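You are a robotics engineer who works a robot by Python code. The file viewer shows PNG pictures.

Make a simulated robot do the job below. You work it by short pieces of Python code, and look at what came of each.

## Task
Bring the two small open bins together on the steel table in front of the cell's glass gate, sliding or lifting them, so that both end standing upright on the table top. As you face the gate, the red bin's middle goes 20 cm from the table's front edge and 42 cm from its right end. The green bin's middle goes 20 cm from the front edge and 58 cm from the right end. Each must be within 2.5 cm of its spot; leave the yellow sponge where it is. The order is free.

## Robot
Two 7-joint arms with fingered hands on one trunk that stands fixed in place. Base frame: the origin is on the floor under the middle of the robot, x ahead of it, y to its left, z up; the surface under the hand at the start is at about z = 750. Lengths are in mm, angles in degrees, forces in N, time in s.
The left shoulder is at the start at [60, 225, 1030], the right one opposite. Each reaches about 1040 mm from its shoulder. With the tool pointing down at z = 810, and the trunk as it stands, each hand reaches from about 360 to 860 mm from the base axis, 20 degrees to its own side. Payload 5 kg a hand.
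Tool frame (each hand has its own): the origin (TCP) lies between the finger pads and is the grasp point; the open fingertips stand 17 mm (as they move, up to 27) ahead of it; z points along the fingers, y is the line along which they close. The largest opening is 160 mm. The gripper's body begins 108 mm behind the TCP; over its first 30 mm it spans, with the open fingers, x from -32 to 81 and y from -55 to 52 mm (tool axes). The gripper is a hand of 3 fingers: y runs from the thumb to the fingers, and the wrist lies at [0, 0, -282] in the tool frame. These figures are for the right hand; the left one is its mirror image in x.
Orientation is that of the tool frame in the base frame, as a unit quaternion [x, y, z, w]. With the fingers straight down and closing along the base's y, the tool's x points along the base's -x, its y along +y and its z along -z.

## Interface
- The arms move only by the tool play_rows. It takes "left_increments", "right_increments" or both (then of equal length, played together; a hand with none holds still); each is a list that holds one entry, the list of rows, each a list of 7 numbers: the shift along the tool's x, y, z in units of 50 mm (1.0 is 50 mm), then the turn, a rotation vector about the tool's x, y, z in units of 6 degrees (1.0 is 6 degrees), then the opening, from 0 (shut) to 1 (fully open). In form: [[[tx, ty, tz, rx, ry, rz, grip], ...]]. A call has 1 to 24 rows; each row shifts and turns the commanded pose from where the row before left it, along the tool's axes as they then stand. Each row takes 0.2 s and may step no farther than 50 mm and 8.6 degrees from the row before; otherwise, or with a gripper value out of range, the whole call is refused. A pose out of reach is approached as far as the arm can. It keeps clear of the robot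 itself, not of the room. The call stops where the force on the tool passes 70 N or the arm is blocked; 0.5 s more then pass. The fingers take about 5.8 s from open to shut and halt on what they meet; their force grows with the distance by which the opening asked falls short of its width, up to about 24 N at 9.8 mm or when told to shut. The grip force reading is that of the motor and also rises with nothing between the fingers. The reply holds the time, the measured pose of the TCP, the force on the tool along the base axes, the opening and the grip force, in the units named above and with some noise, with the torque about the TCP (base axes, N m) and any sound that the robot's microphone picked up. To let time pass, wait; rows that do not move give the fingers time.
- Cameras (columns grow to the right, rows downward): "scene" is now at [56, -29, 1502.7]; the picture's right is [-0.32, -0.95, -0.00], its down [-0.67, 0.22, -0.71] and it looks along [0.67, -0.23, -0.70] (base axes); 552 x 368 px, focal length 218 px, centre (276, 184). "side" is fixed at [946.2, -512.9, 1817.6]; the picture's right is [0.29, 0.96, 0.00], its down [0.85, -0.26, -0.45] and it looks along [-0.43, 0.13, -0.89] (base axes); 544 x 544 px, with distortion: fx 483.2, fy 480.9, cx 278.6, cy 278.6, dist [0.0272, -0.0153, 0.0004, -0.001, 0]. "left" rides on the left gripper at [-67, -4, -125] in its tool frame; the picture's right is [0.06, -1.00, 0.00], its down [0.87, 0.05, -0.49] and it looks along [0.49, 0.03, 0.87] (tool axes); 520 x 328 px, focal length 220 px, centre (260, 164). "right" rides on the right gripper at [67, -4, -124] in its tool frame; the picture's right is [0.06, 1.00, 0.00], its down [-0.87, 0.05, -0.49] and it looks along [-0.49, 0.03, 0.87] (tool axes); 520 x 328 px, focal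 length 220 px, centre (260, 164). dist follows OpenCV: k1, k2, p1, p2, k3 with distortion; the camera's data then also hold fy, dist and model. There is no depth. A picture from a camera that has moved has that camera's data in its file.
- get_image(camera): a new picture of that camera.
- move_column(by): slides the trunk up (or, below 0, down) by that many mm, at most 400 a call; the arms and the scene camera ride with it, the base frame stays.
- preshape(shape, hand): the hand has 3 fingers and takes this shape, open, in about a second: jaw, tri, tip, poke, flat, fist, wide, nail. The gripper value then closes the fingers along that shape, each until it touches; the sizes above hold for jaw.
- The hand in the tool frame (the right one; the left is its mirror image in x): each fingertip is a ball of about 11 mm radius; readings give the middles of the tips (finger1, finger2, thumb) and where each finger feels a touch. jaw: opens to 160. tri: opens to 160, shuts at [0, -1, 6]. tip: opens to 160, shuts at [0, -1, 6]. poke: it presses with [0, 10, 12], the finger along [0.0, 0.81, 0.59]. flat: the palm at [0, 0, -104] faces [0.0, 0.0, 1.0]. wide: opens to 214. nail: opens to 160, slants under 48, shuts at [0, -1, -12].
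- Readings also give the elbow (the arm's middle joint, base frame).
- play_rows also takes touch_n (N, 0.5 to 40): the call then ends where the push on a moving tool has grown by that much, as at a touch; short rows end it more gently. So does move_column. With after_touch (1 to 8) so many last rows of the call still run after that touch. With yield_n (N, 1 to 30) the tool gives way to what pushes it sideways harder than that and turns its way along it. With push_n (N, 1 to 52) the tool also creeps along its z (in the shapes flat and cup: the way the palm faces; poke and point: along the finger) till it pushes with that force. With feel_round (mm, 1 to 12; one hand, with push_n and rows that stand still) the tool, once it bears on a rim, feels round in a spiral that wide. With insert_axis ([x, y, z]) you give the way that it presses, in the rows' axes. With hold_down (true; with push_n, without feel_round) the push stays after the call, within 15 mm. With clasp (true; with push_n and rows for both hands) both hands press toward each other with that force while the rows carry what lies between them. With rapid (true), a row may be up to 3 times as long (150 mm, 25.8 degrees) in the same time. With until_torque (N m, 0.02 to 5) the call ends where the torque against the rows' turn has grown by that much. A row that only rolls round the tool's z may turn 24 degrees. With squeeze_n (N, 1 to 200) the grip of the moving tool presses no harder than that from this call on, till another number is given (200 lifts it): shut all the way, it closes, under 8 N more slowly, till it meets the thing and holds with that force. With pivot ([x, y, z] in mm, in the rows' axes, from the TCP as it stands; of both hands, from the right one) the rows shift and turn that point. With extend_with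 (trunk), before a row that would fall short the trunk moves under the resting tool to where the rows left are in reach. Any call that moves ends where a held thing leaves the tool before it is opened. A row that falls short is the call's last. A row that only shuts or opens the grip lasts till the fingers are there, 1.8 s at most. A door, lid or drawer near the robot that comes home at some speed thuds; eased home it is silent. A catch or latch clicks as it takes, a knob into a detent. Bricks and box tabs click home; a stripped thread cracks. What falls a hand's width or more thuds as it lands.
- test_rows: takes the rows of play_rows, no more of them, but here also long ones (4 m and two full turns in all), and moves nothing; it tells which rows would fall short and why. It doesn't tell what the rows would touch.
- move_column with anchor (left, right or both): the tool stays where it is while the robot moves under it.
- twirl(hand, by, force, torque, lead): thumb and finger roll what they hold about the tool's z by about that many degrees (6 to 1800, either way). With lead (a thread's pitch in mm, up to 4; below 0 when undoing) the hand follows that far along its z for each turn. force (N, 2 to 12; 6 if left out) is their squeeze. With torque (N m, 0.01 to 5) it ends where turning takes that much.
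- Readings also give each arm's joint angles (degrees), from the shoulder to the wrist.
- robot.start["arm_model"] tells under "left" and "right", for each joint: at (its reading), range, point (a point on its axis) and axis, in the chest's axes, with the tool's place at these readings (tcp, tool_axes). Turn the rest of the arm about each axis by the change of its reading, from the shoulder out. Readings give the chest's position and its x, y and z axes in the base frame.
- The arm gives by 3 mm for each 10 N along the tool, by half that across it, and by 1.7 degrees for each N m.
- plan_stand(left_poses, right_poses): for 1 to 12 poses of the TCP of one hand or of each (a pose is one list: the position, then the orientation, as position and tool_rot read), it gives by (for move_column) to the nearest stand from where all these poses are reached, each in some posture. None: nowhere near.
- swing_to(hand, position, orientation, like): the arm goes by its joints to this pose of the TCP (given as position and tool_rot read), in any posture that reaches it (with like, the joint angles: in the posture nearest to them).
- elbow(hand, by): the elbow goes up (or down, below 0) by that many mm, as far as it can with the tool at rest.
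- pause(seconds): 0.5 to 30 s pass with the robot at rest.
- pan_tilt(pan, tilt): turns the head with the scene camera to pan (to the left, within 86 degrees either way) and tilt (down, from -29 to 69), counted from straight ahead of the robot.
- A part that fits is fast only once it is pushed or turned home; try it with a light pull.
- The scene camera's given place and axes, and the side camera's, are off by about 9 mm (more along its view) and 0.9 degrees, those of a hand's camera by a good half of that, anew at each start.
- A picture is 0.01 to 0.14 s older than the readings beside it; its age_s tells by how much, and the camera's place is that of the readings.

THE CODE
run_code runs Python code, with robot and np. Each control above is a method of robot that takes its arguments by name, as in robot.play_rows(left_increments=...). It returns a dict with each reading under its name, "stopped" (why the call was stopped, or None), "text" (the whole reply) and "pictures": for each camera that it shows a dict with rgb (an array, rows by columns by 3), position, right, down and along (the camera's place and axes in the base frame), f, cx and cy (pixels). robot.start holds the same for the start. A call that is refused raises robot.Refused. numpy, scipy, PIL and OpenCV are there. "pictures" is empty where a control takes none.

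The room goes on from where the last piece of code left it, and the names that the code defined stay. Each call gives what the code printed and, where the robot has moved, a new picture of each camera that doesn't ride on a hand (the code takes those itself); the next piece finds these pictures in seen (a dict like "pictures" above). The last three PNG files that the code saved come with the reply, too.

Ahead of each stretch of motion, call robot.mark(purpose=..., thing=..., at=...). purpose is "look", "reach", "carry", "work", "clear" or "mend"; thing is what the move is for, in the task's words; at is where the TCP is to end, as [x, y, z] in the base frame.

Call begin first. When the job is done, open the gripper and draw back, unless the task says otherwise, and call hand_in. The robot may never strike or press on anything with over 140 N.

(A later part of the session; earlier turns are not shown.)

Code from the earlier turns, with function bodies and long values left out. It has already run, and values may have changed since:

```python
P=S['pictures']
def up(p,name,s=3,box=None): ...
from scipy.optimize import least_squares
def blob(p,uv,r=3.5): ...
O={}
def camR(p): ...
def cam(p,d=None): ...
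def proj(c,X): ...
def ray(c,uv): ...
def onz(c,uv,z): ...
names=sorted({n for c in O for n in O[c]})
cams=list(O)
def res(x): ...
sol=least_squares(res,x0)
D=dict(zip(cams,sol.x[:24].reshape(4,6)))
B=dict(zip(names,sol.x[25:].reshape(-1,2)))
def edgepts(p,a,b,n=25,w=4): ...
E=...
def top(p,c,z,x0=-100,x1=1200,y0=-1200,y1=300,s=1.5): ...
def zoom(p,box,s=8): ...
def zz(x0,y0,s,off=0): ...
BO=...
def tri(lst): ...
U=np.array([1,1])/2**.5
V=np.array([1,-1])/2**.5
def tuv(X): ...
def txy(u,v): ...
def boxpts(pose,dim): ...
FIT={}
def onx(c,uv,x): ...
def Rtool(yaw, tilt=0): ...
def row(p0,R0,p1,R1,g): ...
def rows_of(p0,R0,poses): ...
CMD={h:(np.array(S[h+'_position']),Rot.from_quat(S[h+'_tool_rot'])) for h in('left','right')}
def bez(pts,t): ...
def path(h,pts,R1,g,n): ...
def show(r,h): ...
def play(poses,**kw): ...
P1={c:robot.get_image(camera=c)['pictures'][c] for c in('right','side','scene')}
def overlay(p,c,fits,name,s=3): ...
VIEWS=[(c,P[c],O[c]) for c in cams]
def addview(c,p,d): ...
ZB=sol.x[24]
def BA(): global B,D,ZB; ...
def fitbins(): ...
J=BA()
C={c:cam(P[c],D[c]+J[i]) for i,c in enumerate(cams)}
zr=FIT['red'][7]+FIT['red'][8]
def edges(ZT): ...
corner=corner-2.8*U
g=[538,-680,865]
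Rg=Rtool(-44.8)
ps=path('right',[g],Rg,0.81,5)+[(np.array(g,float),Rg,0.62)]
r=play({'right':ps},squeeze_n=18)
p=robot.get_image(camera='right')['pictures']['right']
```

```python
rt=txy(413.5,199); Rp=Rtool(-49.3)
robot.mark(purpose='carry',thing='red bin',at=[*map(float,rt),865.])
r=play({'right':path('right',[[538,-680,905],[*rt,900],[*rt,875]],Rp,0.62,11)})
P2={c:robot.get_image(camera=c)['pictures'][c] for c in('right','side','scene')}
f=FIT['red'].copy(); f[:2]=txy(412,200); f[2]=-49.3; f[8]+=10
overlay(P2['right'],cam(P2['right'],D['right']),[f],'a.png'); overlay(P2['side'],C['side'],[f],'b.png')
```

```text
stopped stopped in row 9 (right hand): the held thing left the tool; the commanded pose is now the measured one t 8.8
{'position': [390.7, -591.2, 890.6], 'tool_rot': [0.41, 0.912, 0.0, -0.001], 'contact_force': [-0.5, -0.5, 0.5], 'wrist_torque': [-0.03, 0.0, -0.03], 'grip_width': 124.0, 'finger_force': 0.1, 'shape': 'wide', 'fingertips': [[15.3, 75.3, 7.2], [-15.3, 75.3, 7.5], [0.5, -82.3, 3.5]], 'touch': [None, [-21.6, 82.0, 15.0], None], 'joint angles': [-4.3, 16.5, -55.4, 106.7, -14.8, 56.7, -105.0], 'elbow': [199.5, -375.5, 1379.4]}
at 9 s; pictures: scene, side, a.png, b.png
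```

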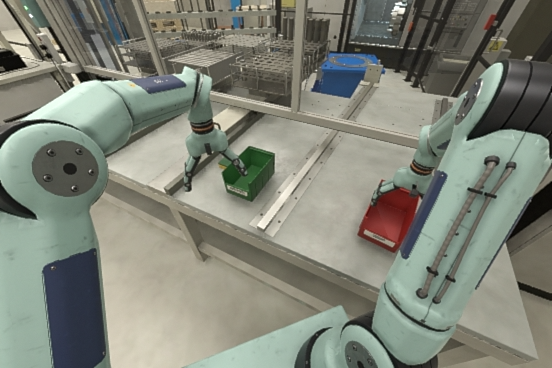

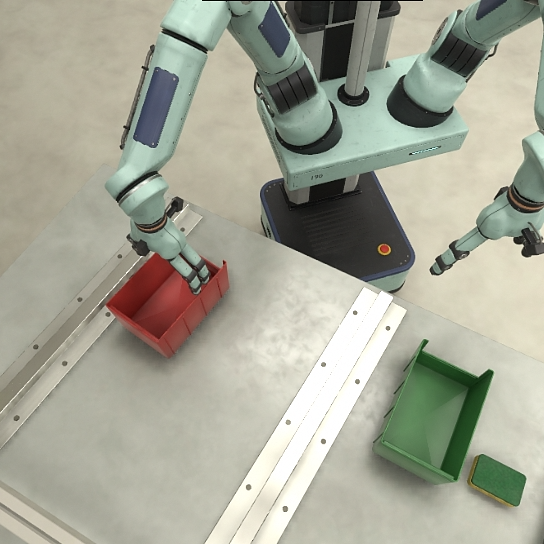

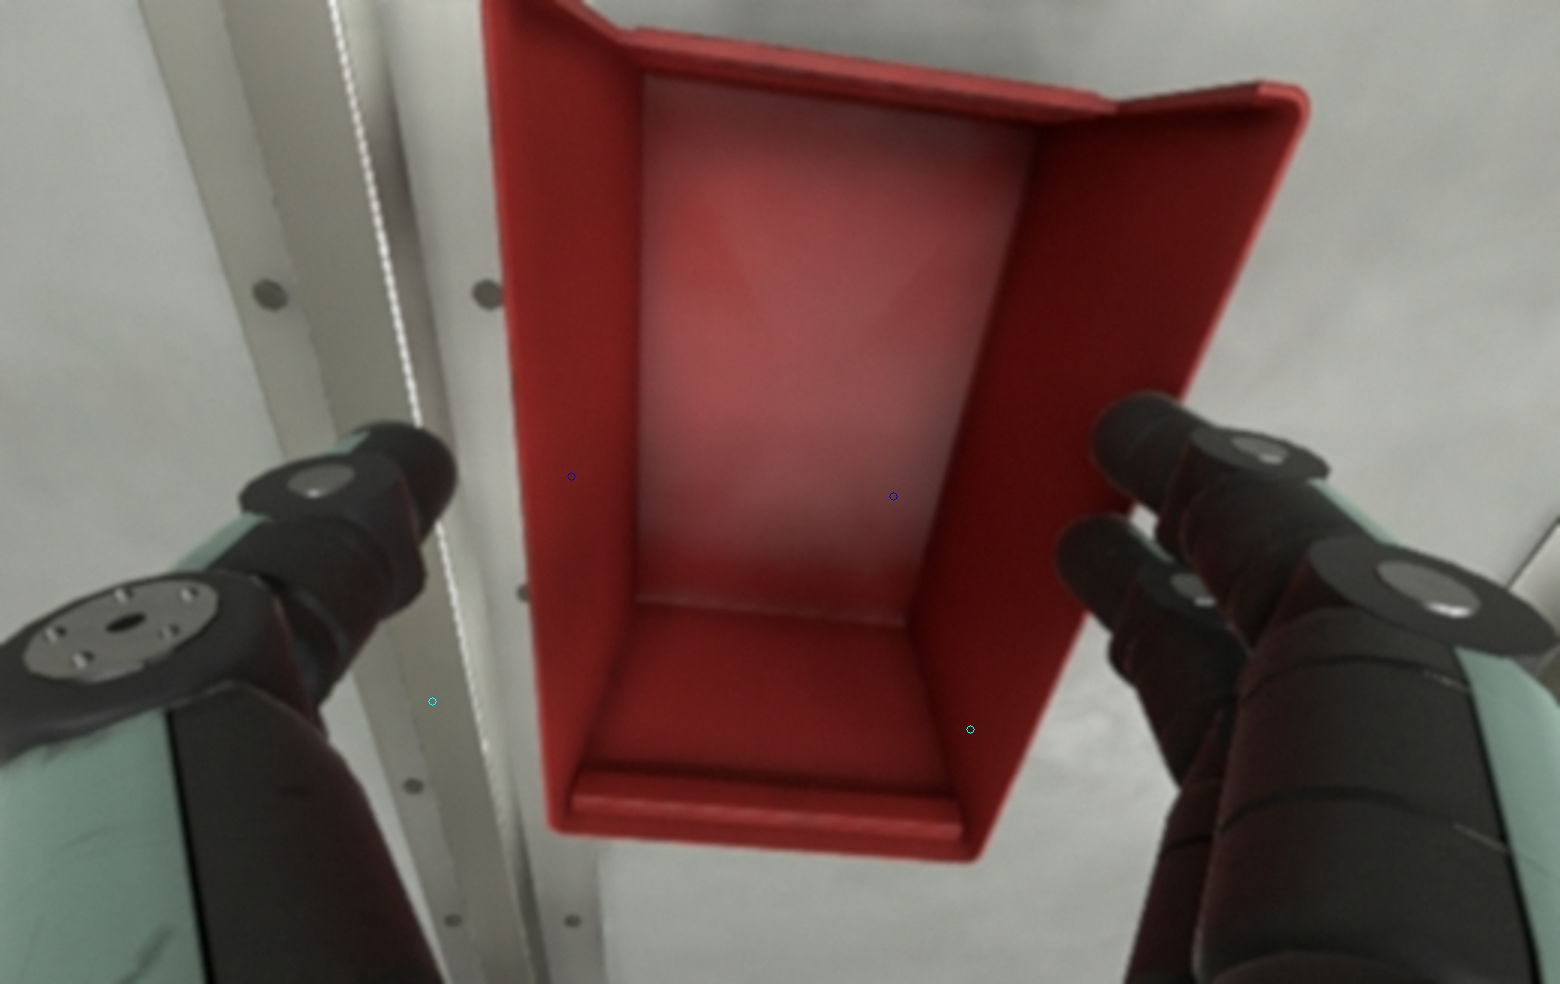

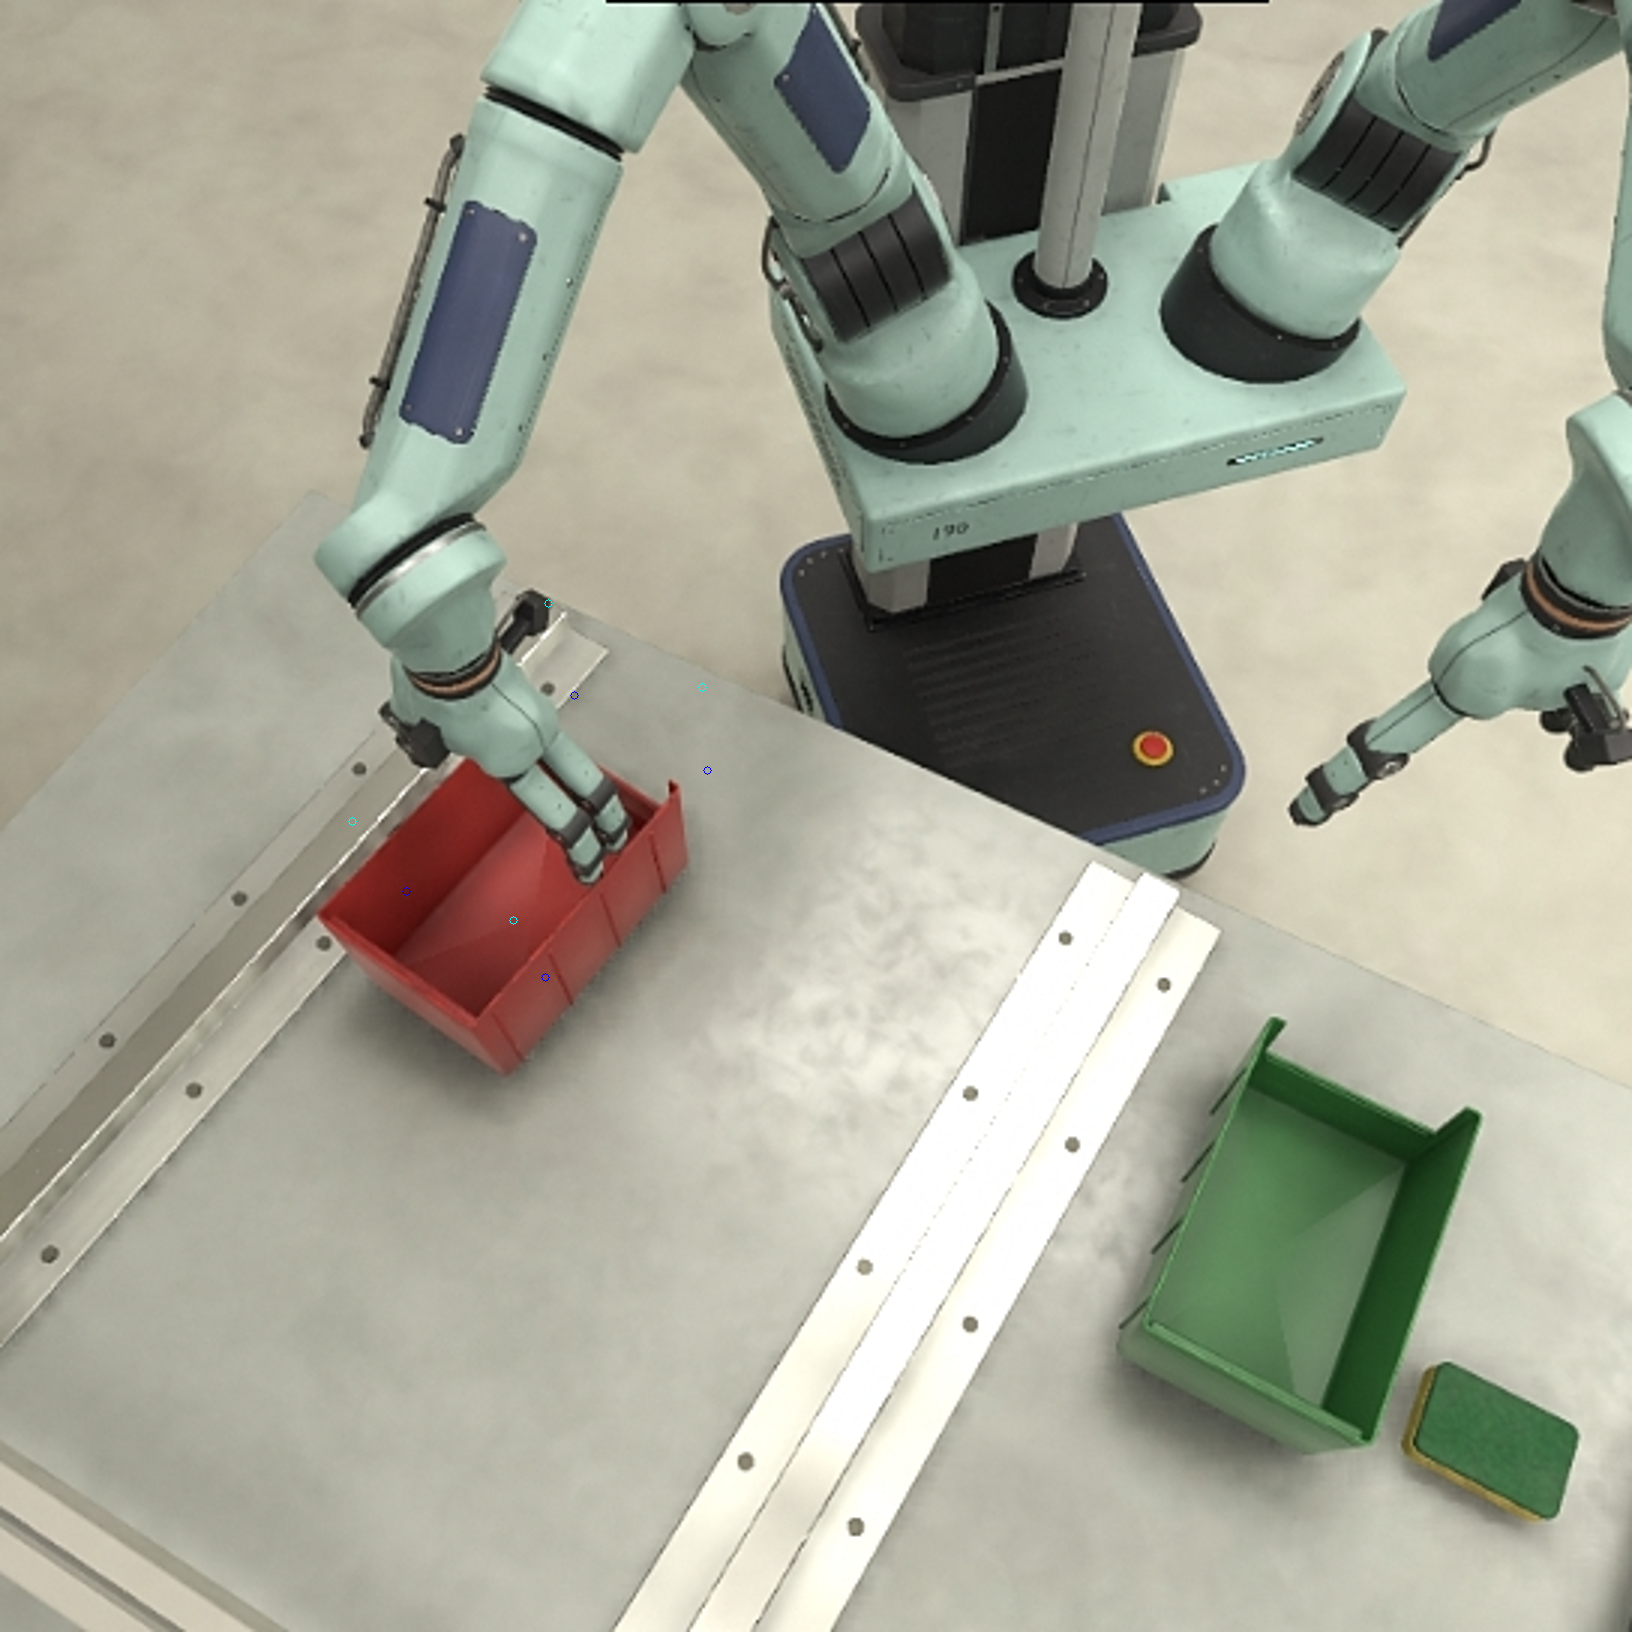

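```python
print(r['text'])
DIM=np.array([148.,233.3,141,223.4,124,752])
def fitpose(ob,x0):
    def rr(x):
        o=boxpts(x,DIM); return np.concatenate([proj(c,o[n])[0]-np.array(uv)/3 for c,d in ob for n,uv in d.items()])
    s=least_squares(rr,x0); print(s.x.round(1),'uv',tuv(s.x[:2]).round(1),'res',s.fun.round(1)); return s.x
red=fitpose([(cam(P2['right'],D['right']),dict(tBR=(550,832),tBL=(979,864))),(C['side'],dict(tBR=(316,914),tBL=(483,1021),bBL=(507,1078),tFL=(680,785),bFL=(689,860)))],[440,-620,-47])
overlay(P2['right'],cam(P2['right'],D['right']),[np.r_[red,DIM]],'a.png',2)
```

```text
clock: 8.8
left_position: [614.1, -4.3, 1015.3]
left_tool_rot: [0.0, 1.0, 0.0, 0.0]
left_contact_force: [1.2, 0.1, -0.2]
left_wrist_torque: [0.02, 0.05, 0.02]
left_grip_width: 160.1
left_finger_force: 0.1
left_shape: jaw
left_fingertips: [[-15.6, 90.8, 6.6], [14.7, 90.6, 6.3], [-0.1, -92.1, 4.8]]
left_joint angles: [-35.1, 41.5, -10.6, 72.3, -38.1, 90.9, 93.2]
left_elbow: [305.5, 165.7, 1342.6]
right_position: [390.7, -591.2, 890.6]
right_tool_rot: [0.41, 0.912, 0.0, -0.001]
right_contact_force: [-0.5, -0.5, 0.5]
right_wrist_torque: [-0.03, 0.0, -0.03]
right_grip_width: 124.0
right_finger_force: 0.1
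right_shape: wide
right_fingertips: [[15.3, 75.3, 7.2], [-15.3, 75.3, 7.5], [0.5, -82.3, 3.5]]
right_touch: [-, [-21.6, 82.0, 15.0], -]
right_joint angles: [-4.3, 16.5, -55.4, 106.7, -14.8, 56.7, -105.0]
right_elbow: [199.5, -375.5, 1379.4]
right joints allow a turn about the tool's z of: [360.0, -80.0]
trunk travel left (down, up): [-417.0, 173.0]
chest position: [0.1, -0.7, 1029.5]
chest axes: [[1.0, 0.0, -0.0003], [0.0, 1.0, 0.0003], [0.0003, -0.0003, 1.0]]
head pan, tilt: [-18.6, 44.8]
stopped in row 9 (right hand): the held thing left the tool; the commanded pose is now the measured one
[ 417.7 -609.3  -51.6] uv [433.4 274.1] res [ 0.4 -0.4  0.2 -1.3  0.1  0.5 -3.2  1.8  1.2 -1.4  0.1 -0.1 -0.3  0. ]
at 9 s; pictures: a.png
```

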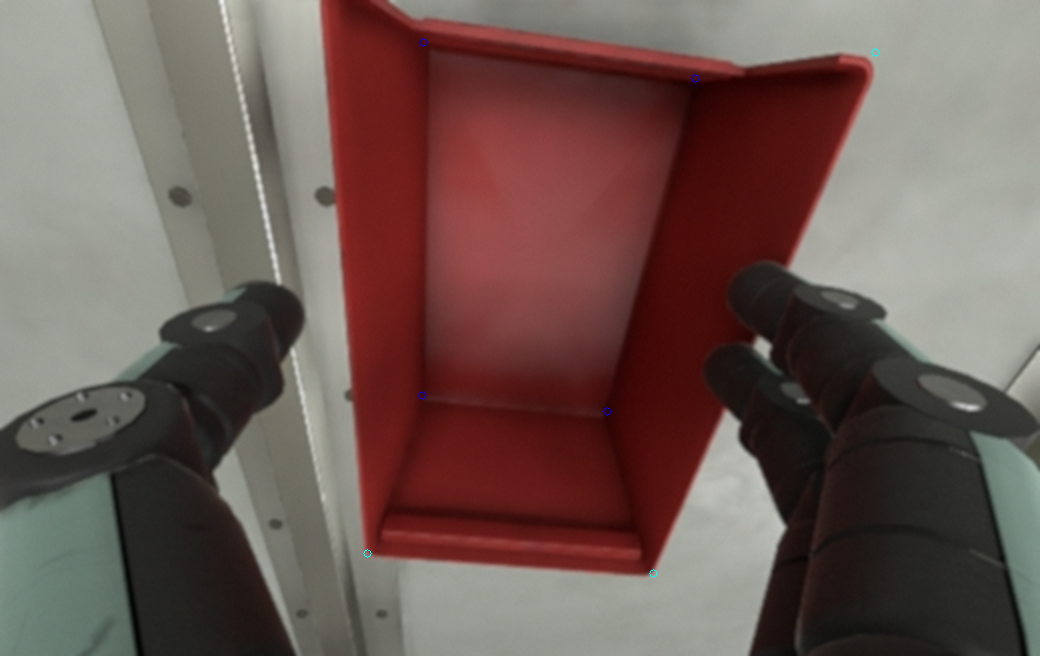

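```python
def wallpt(pose,z,back=6):
    a=np.radians(pose[2]); f=np.array([np.cos(a),np.sin(a)]); l=np.array([-f[1],f[0]])
    return np.r_[np.array(pose[:2])+71.5*l+back*f,z]
w=wallpt(red,912)
robot.mark(purpose='mend',thing='red bin',at=wallpt(red,843).tolist())
r=play({'right':path('right',[CMD['right'][0]+[0,0,30],w+[0,0,12],w],Rtool(red[2]),0.3,7)},squeeze_n=200)
p=robot.get_image(camera='right')['pictures']['right']; overlay(p,cam(p,D['right']),[np.r_[red,DIM]],'a.png')
```

```text
stopped None t 10.9
{'position': [477.4, -570.2, 911.4], 'tool_rot': [0.436, 0.9, 0.001, 0.002], 'contact_force': [-0.2, -0.2, -0.3], 'wrist_torque': [0.02, -0.01, -0.02], 'grip_width': 65.5, 'finger_force': 0.0, 'shape': 'wide', 'fingertips': [[14.8, 41.8, 5.7], [-14.1, 43.2, 6.1], [-0.5, -46.1, 5.1]], 'joint angles': [-5.9, 23.6, -51.6, 95.8, -13.5, 64.8, -98.9], 'elbow': [243.7, -359.3, 1359.1]}
at 11 s; pictures: scene, side, a.png
```

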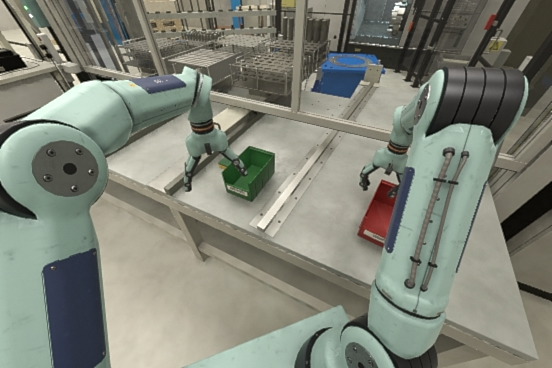

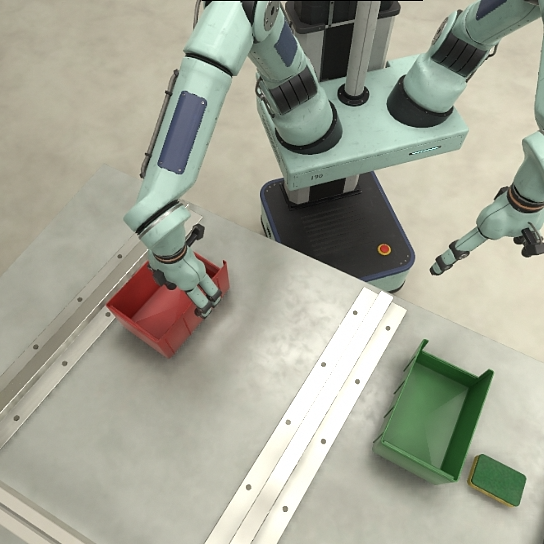

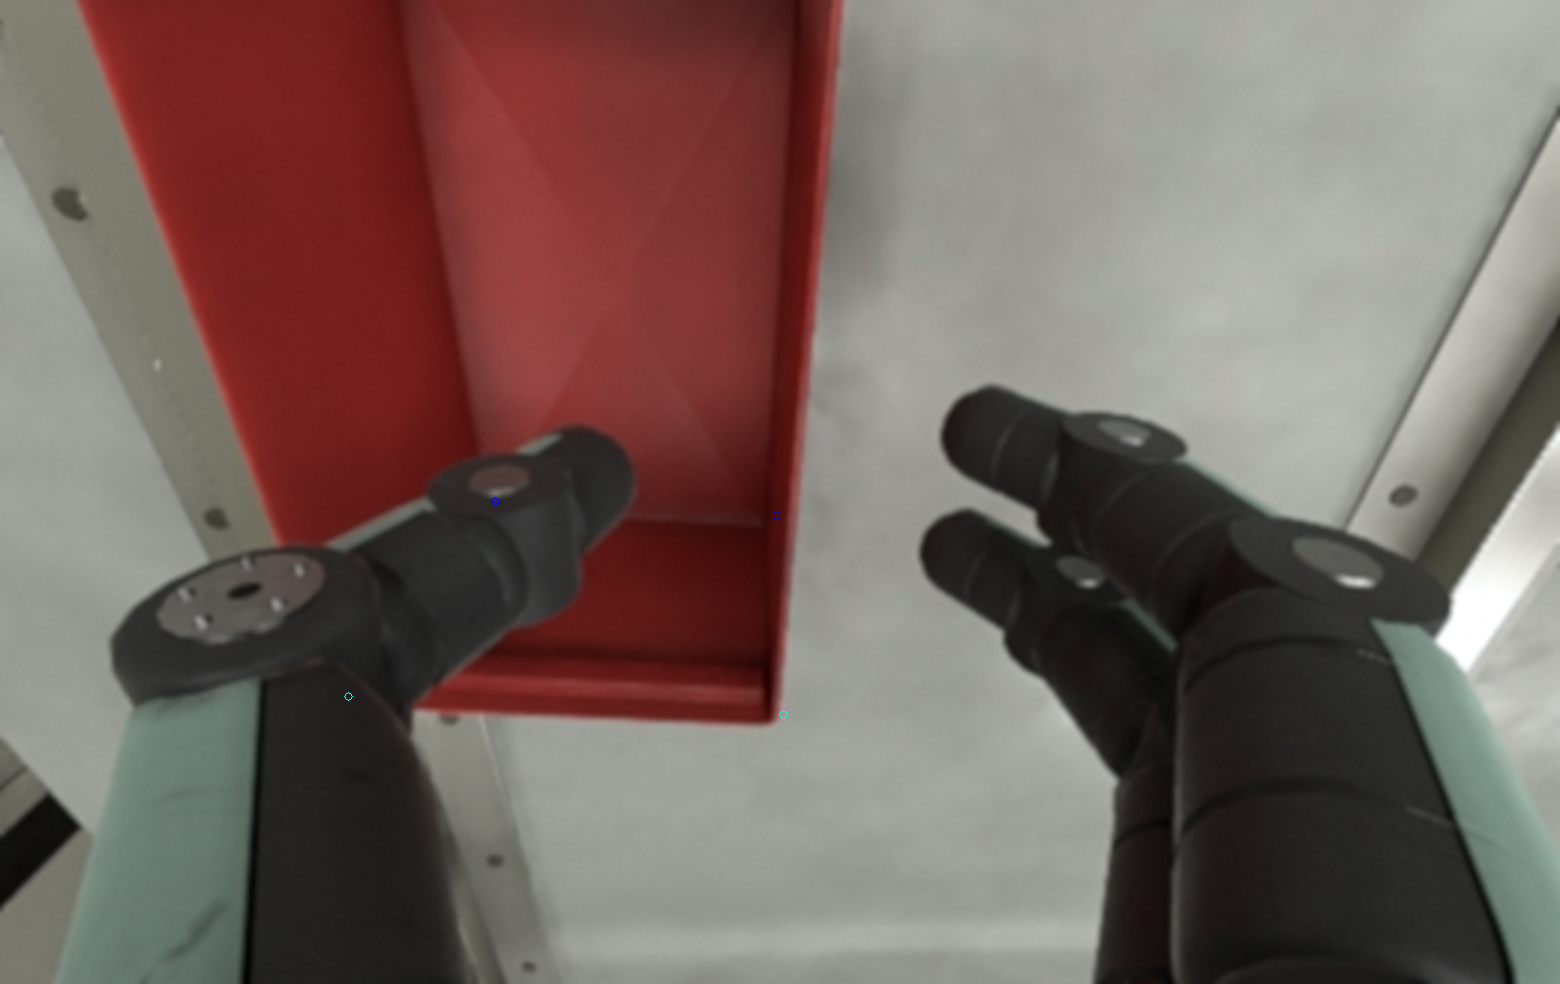

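```python
w=wallpt(red,836)-np.r_[1.0*U,0]
robot.mark(purpose='mend',thing='red bin',at=w.tolist())
r=play({'right':path('right',[w],Rtool(red[2]),0.16,6)+[(w,Rtool(red[2]),0.0)]})
p=robot.get_image(camera='right')['pictures']['right']; overlay(p,cam(p,D['right']),[np.r_[red,DIM]],'a.png')
```

```text
stopped None t 15.4
{'position': [476.5, -570.6, 836.8], 'tool_rot': [0.436, 0.9, 0.001, 0.003], 'contact_force': [0.3, -0.4, -0.4], 'wrist_torque': [0.03, -0.02, -0.01], 'grip_width': 1.7, 'finger_force': 24.1, 'shape': 'wide', 'fingertips': [[15.4, 10.5, 5.4], [-15.0, 10.7, 6.3], [-0.1, -9.1, 3.0]], 'touch': [[15.6, 3.5, 4.6], [-15.6, 3.4, 5.9], [0.3, 0.3, 4.8]], 'joint angles': [0.0, 29.5, -48.2, 99.7, -4.7, 53.6, -100.0], 'elbow': [278.6, -364.7, 1334.5]}
at 15 s; pictures: scene, side, a.png
```

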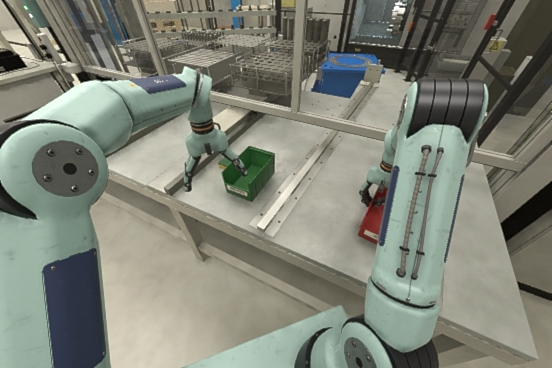

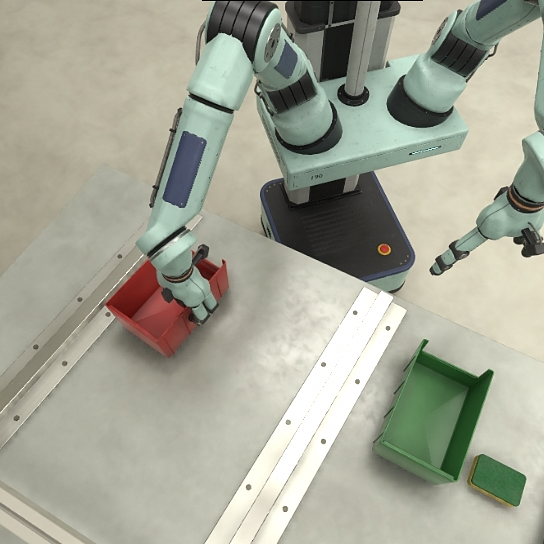

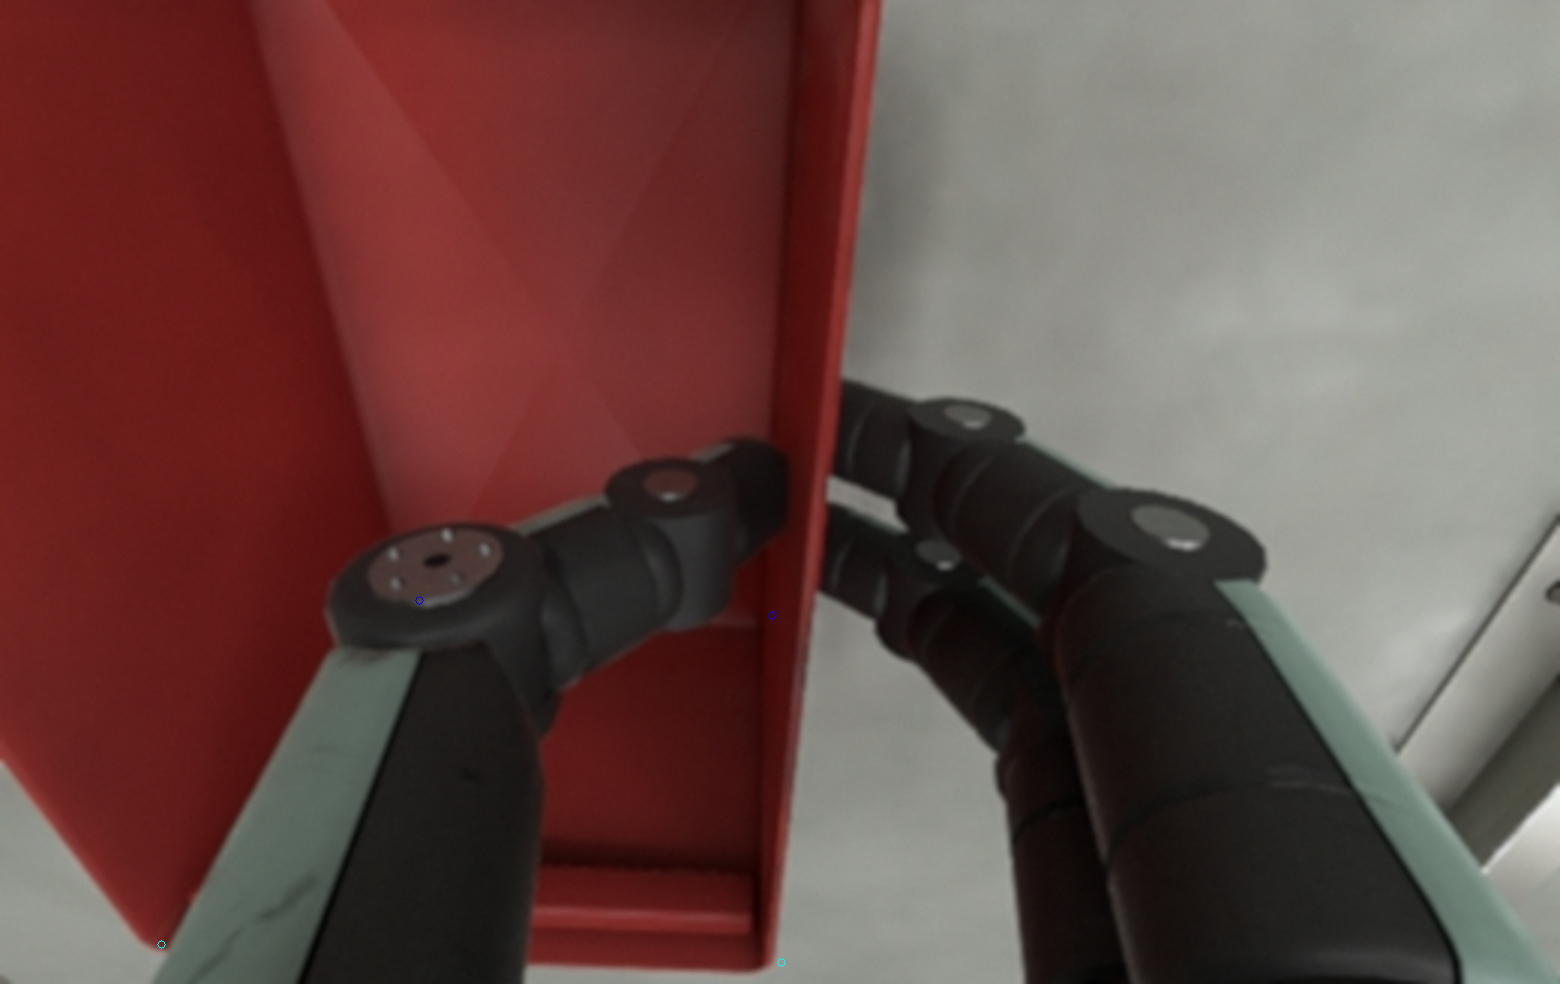

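```python
tgt=np.r_[txy(420,198.5),-49.0]
w=wallpt(tgt,837)-np.r_[1.0*U,0]
robot.mark(purpose='carry',thing='red bin',at=w.tolist())
r=play({'right':path('right',[w],Rtool(tgt[2]),0.0,8)})
P3={c:robot.get_image(camera=c)['pictures'][c] for c in('right','side')}
overlay(P3['right'],cam(P3['right'],D['right']),[np.r_[tgt,DIM]],'a.png'); overlay(P3['side'],C['side'],[np.r_[tgt,DIM]],'b.png')
```

```text
stopped None t 17.6
{'position': [410.7, -524.1, 838.3], 'tool_rot': [0.414, 0.91, 0.0, 0.001], 'contact_force': [-0.8, 0.6, -1.0], 'wrist_torque': [0.07, -0.05, -0.02], 'grip_width': 1.8, 'finger_force': 24.2, 'shape': 'wide', 'fingertips': [[15.4, 10.5, 5.4], [-15.0, 10.7, 6.3], [-0.1, -9.1, 3.0]], 'touch': [[14.7, 2.8, 6.3], [-14.5, 3.6, 6.9], [0.5, -0.8, 3.7]], 'joint angles': [-9.1, 20.5, -53.7, 115.7, -9.1, 44.4, -95.2], 'elbow': [227.1, -357.0, 1369.7]}
at 18 s; pictures: scene, side, a.png, b.png
```

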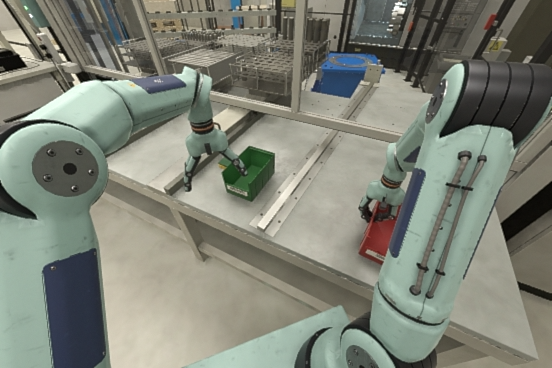

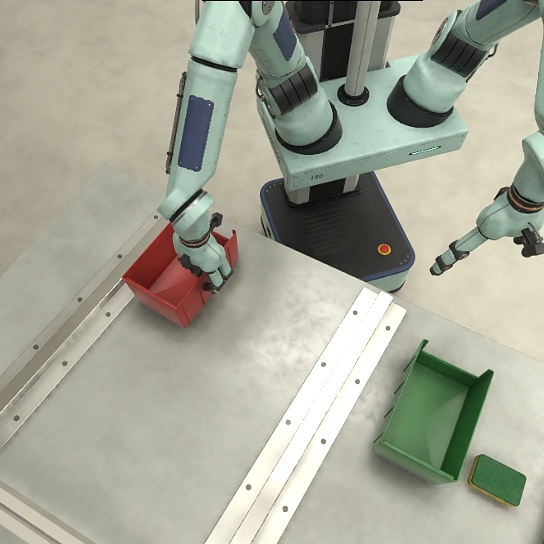

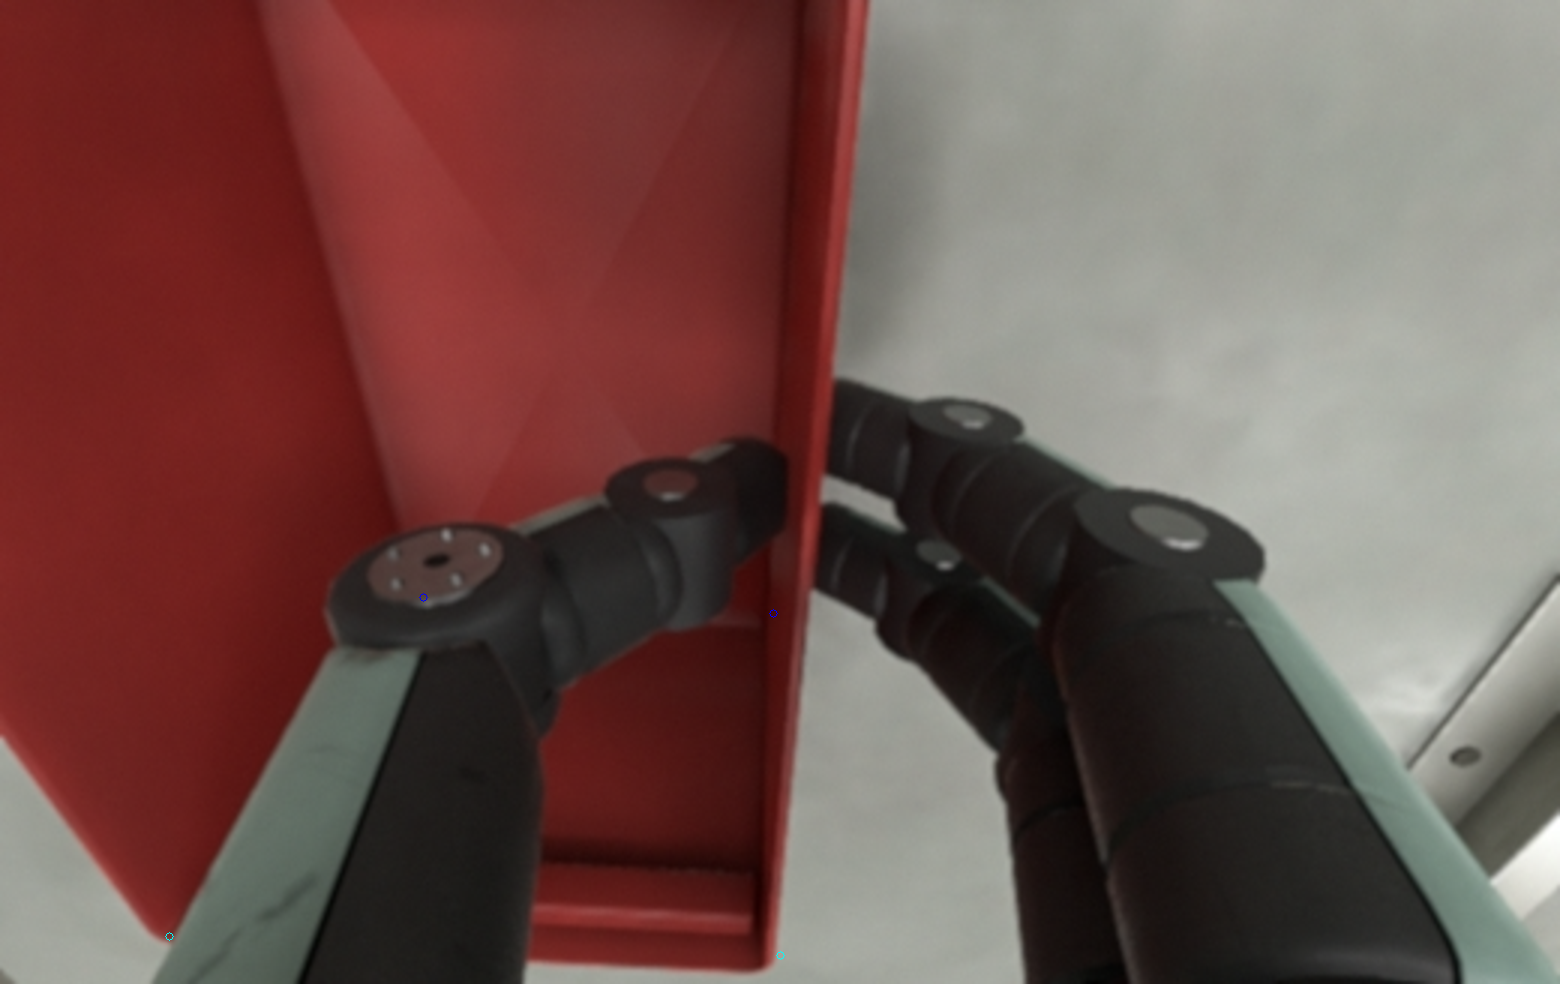

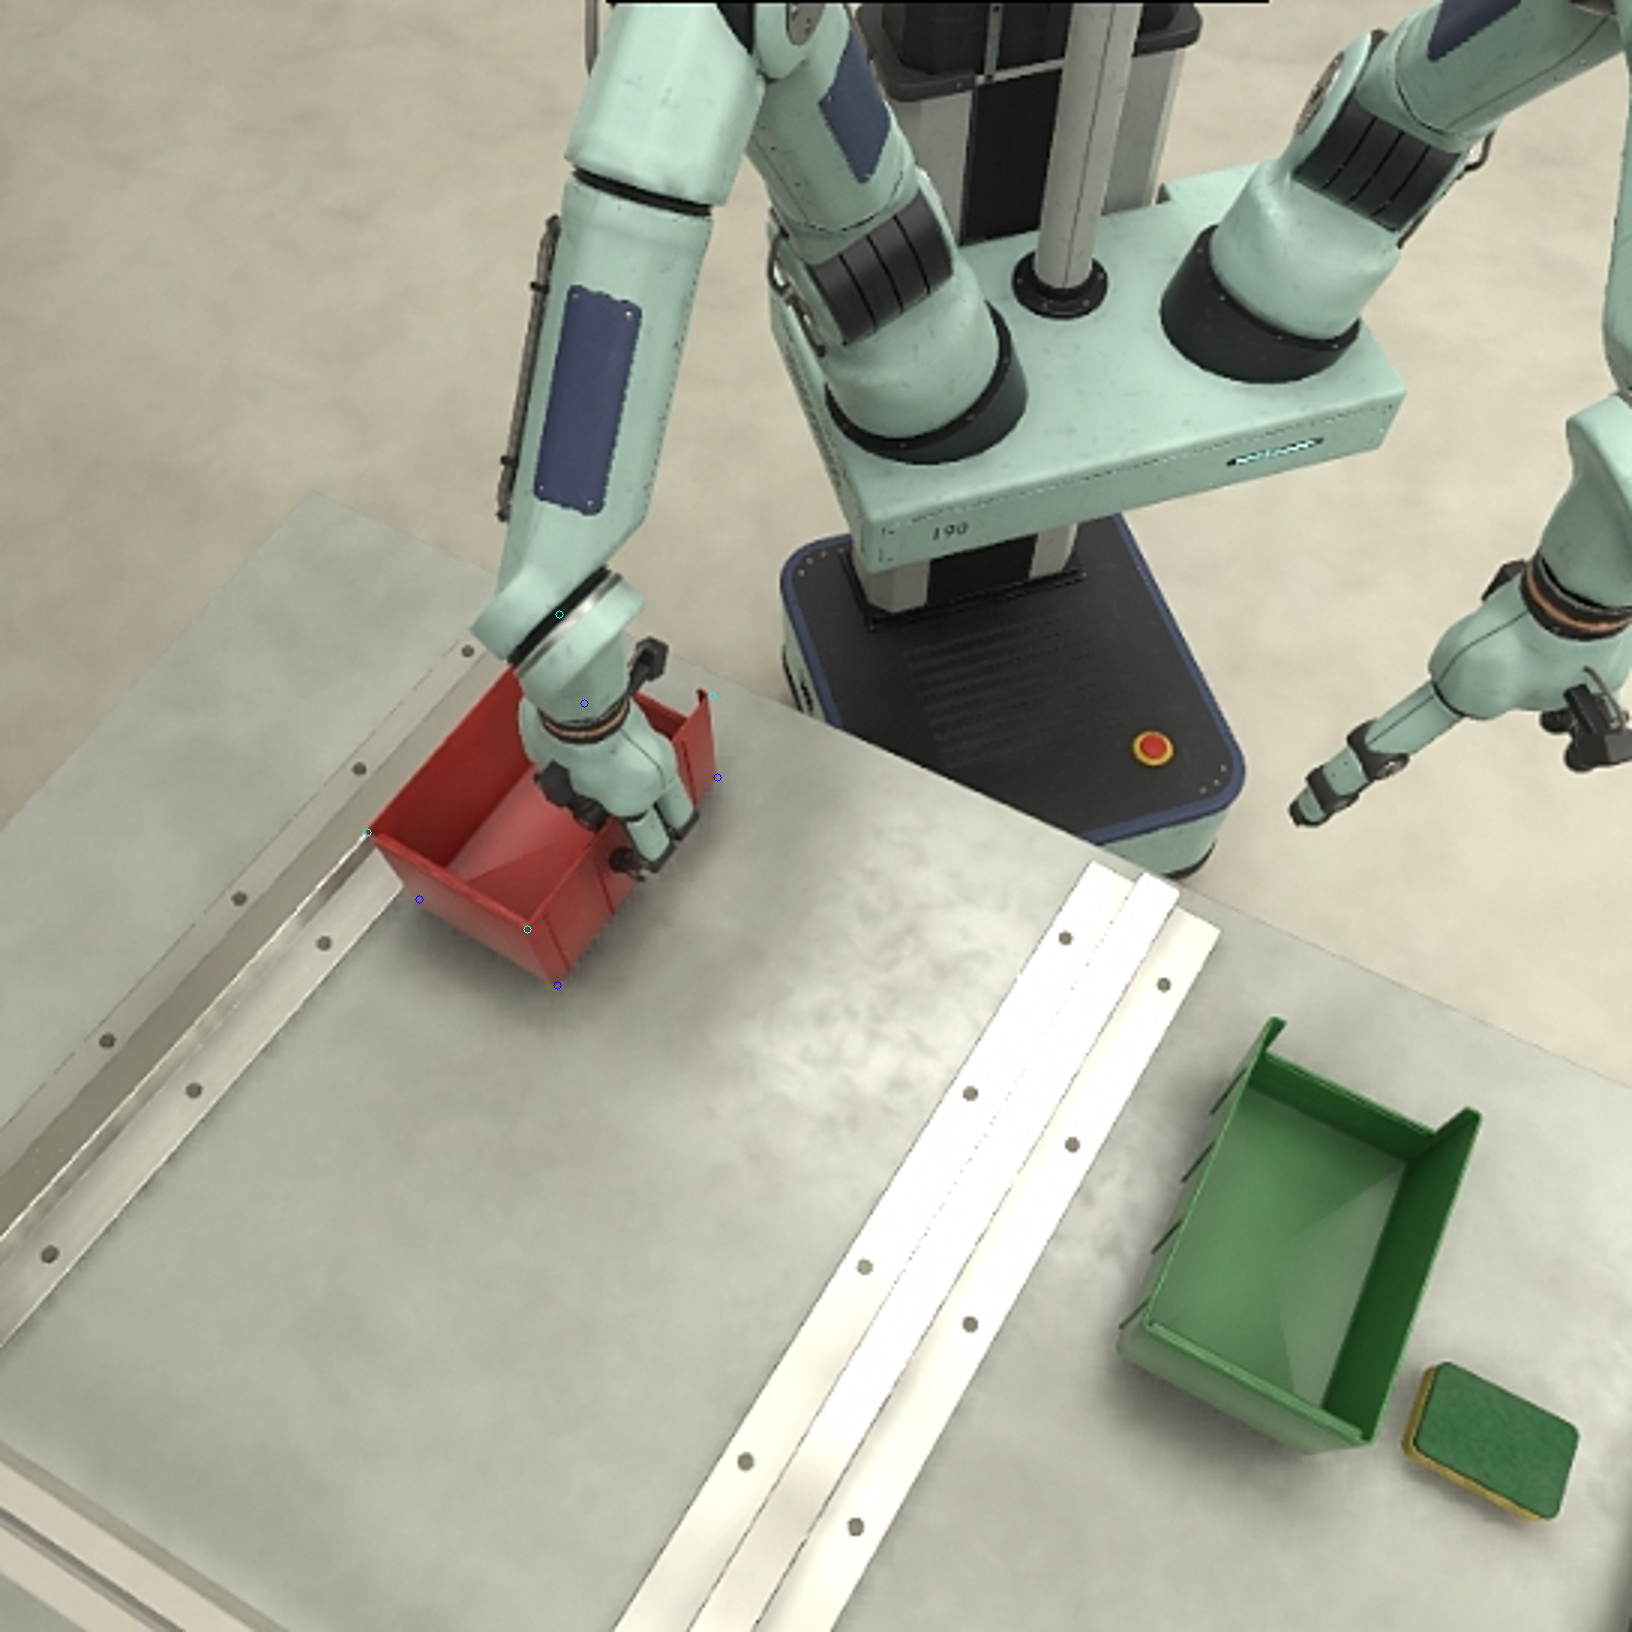

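```python
green=FIT['green'][:3].copy(); TH=45
gw=wallpt(green,841,8); gpre=gw+np.r_[-45*V,75]
gtg=np.r_[txy(583,200),-49.0]; tw=wallpt(gtg,841,8)
home=np.array([190,-660,1010.])
Lp=[(gpre,Rtool(green[2],TH),.4),(gw,Rtool(green[2],TH),0),(gw+[0,0,70],Rtool(green[2],TH),0),((gw+tw)/2+[0,0,90],Rtool(-47,TH),0),(tw+[0,0,70],Rtool(-49,TH),0),(tw,Rtool(-49,TH),0),(tw+np.r_[-70*V,130],Rtool(-49,TH),.4)]
print(robot.test_rows(left_increments=[rows_of(*CMD['left'],Lp)],right_increments=[rows_of(*CMD['right'],[(home,Rtool(-49),.4)]*len(Lp))])['text'])
robot.mark(purpose='clear',thing='red bin',at=home.tolist())
p0,R0=CMD['right']
r=play({'right':[(p0,R0,0.14)]+path('right',[p0+[0,0,110],p0+[0,0,175],home],R0,0.4,12)})
overlay(robot.get_image(camera='side')['pictures']['side'],C['side'],[np.r_[tgt,DIM]],'b.png')
P4=robot.get_image(camera='right')['pictures']['right']; overlay(P4,cam(P4,D['right']),[np.r_[tgt,DIM]],'a.png')
```

```text
every row is in reach
left fingertips at the last pose, as now bent (base frame): [[559.0, -312.0, 976.0], [545.0, -296.0, 955.0], [414.0, -424.0, 966.0]]
right fingertips at the last pose, as now bent (base frame): [[188.0, -642.0, 1004.0], [208.0, -665.0, 1004.0], [183.0, -667.0, 1007.0]]
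stopped None t 22.0
{'position': [189.7, -660.0, 1010.3], 'tool_rot': [0.414, 0.91, 0.001, 0.002], 'contact_force': [-0.3, 0.0, 0.2], 'wrist_torque': [-0.01, 0.03, 0.0], 'grip_width': 85.1, 'finger_force': 0.1, 'shape': 'wide', 'fingertips': [[14.9, 53.3, 6.3], [-15.3, 52.4, 7.9], [0.4, -54.4, 5.9]], 'joint angles': [-16.4, -23.4, -61.1, 104.4, -61.6, 88.5, -106.3], 'elbow': [-66.1, -422.6, 1356.1]}
at 22 s; pictures: scene, side, b.png, a.png
```

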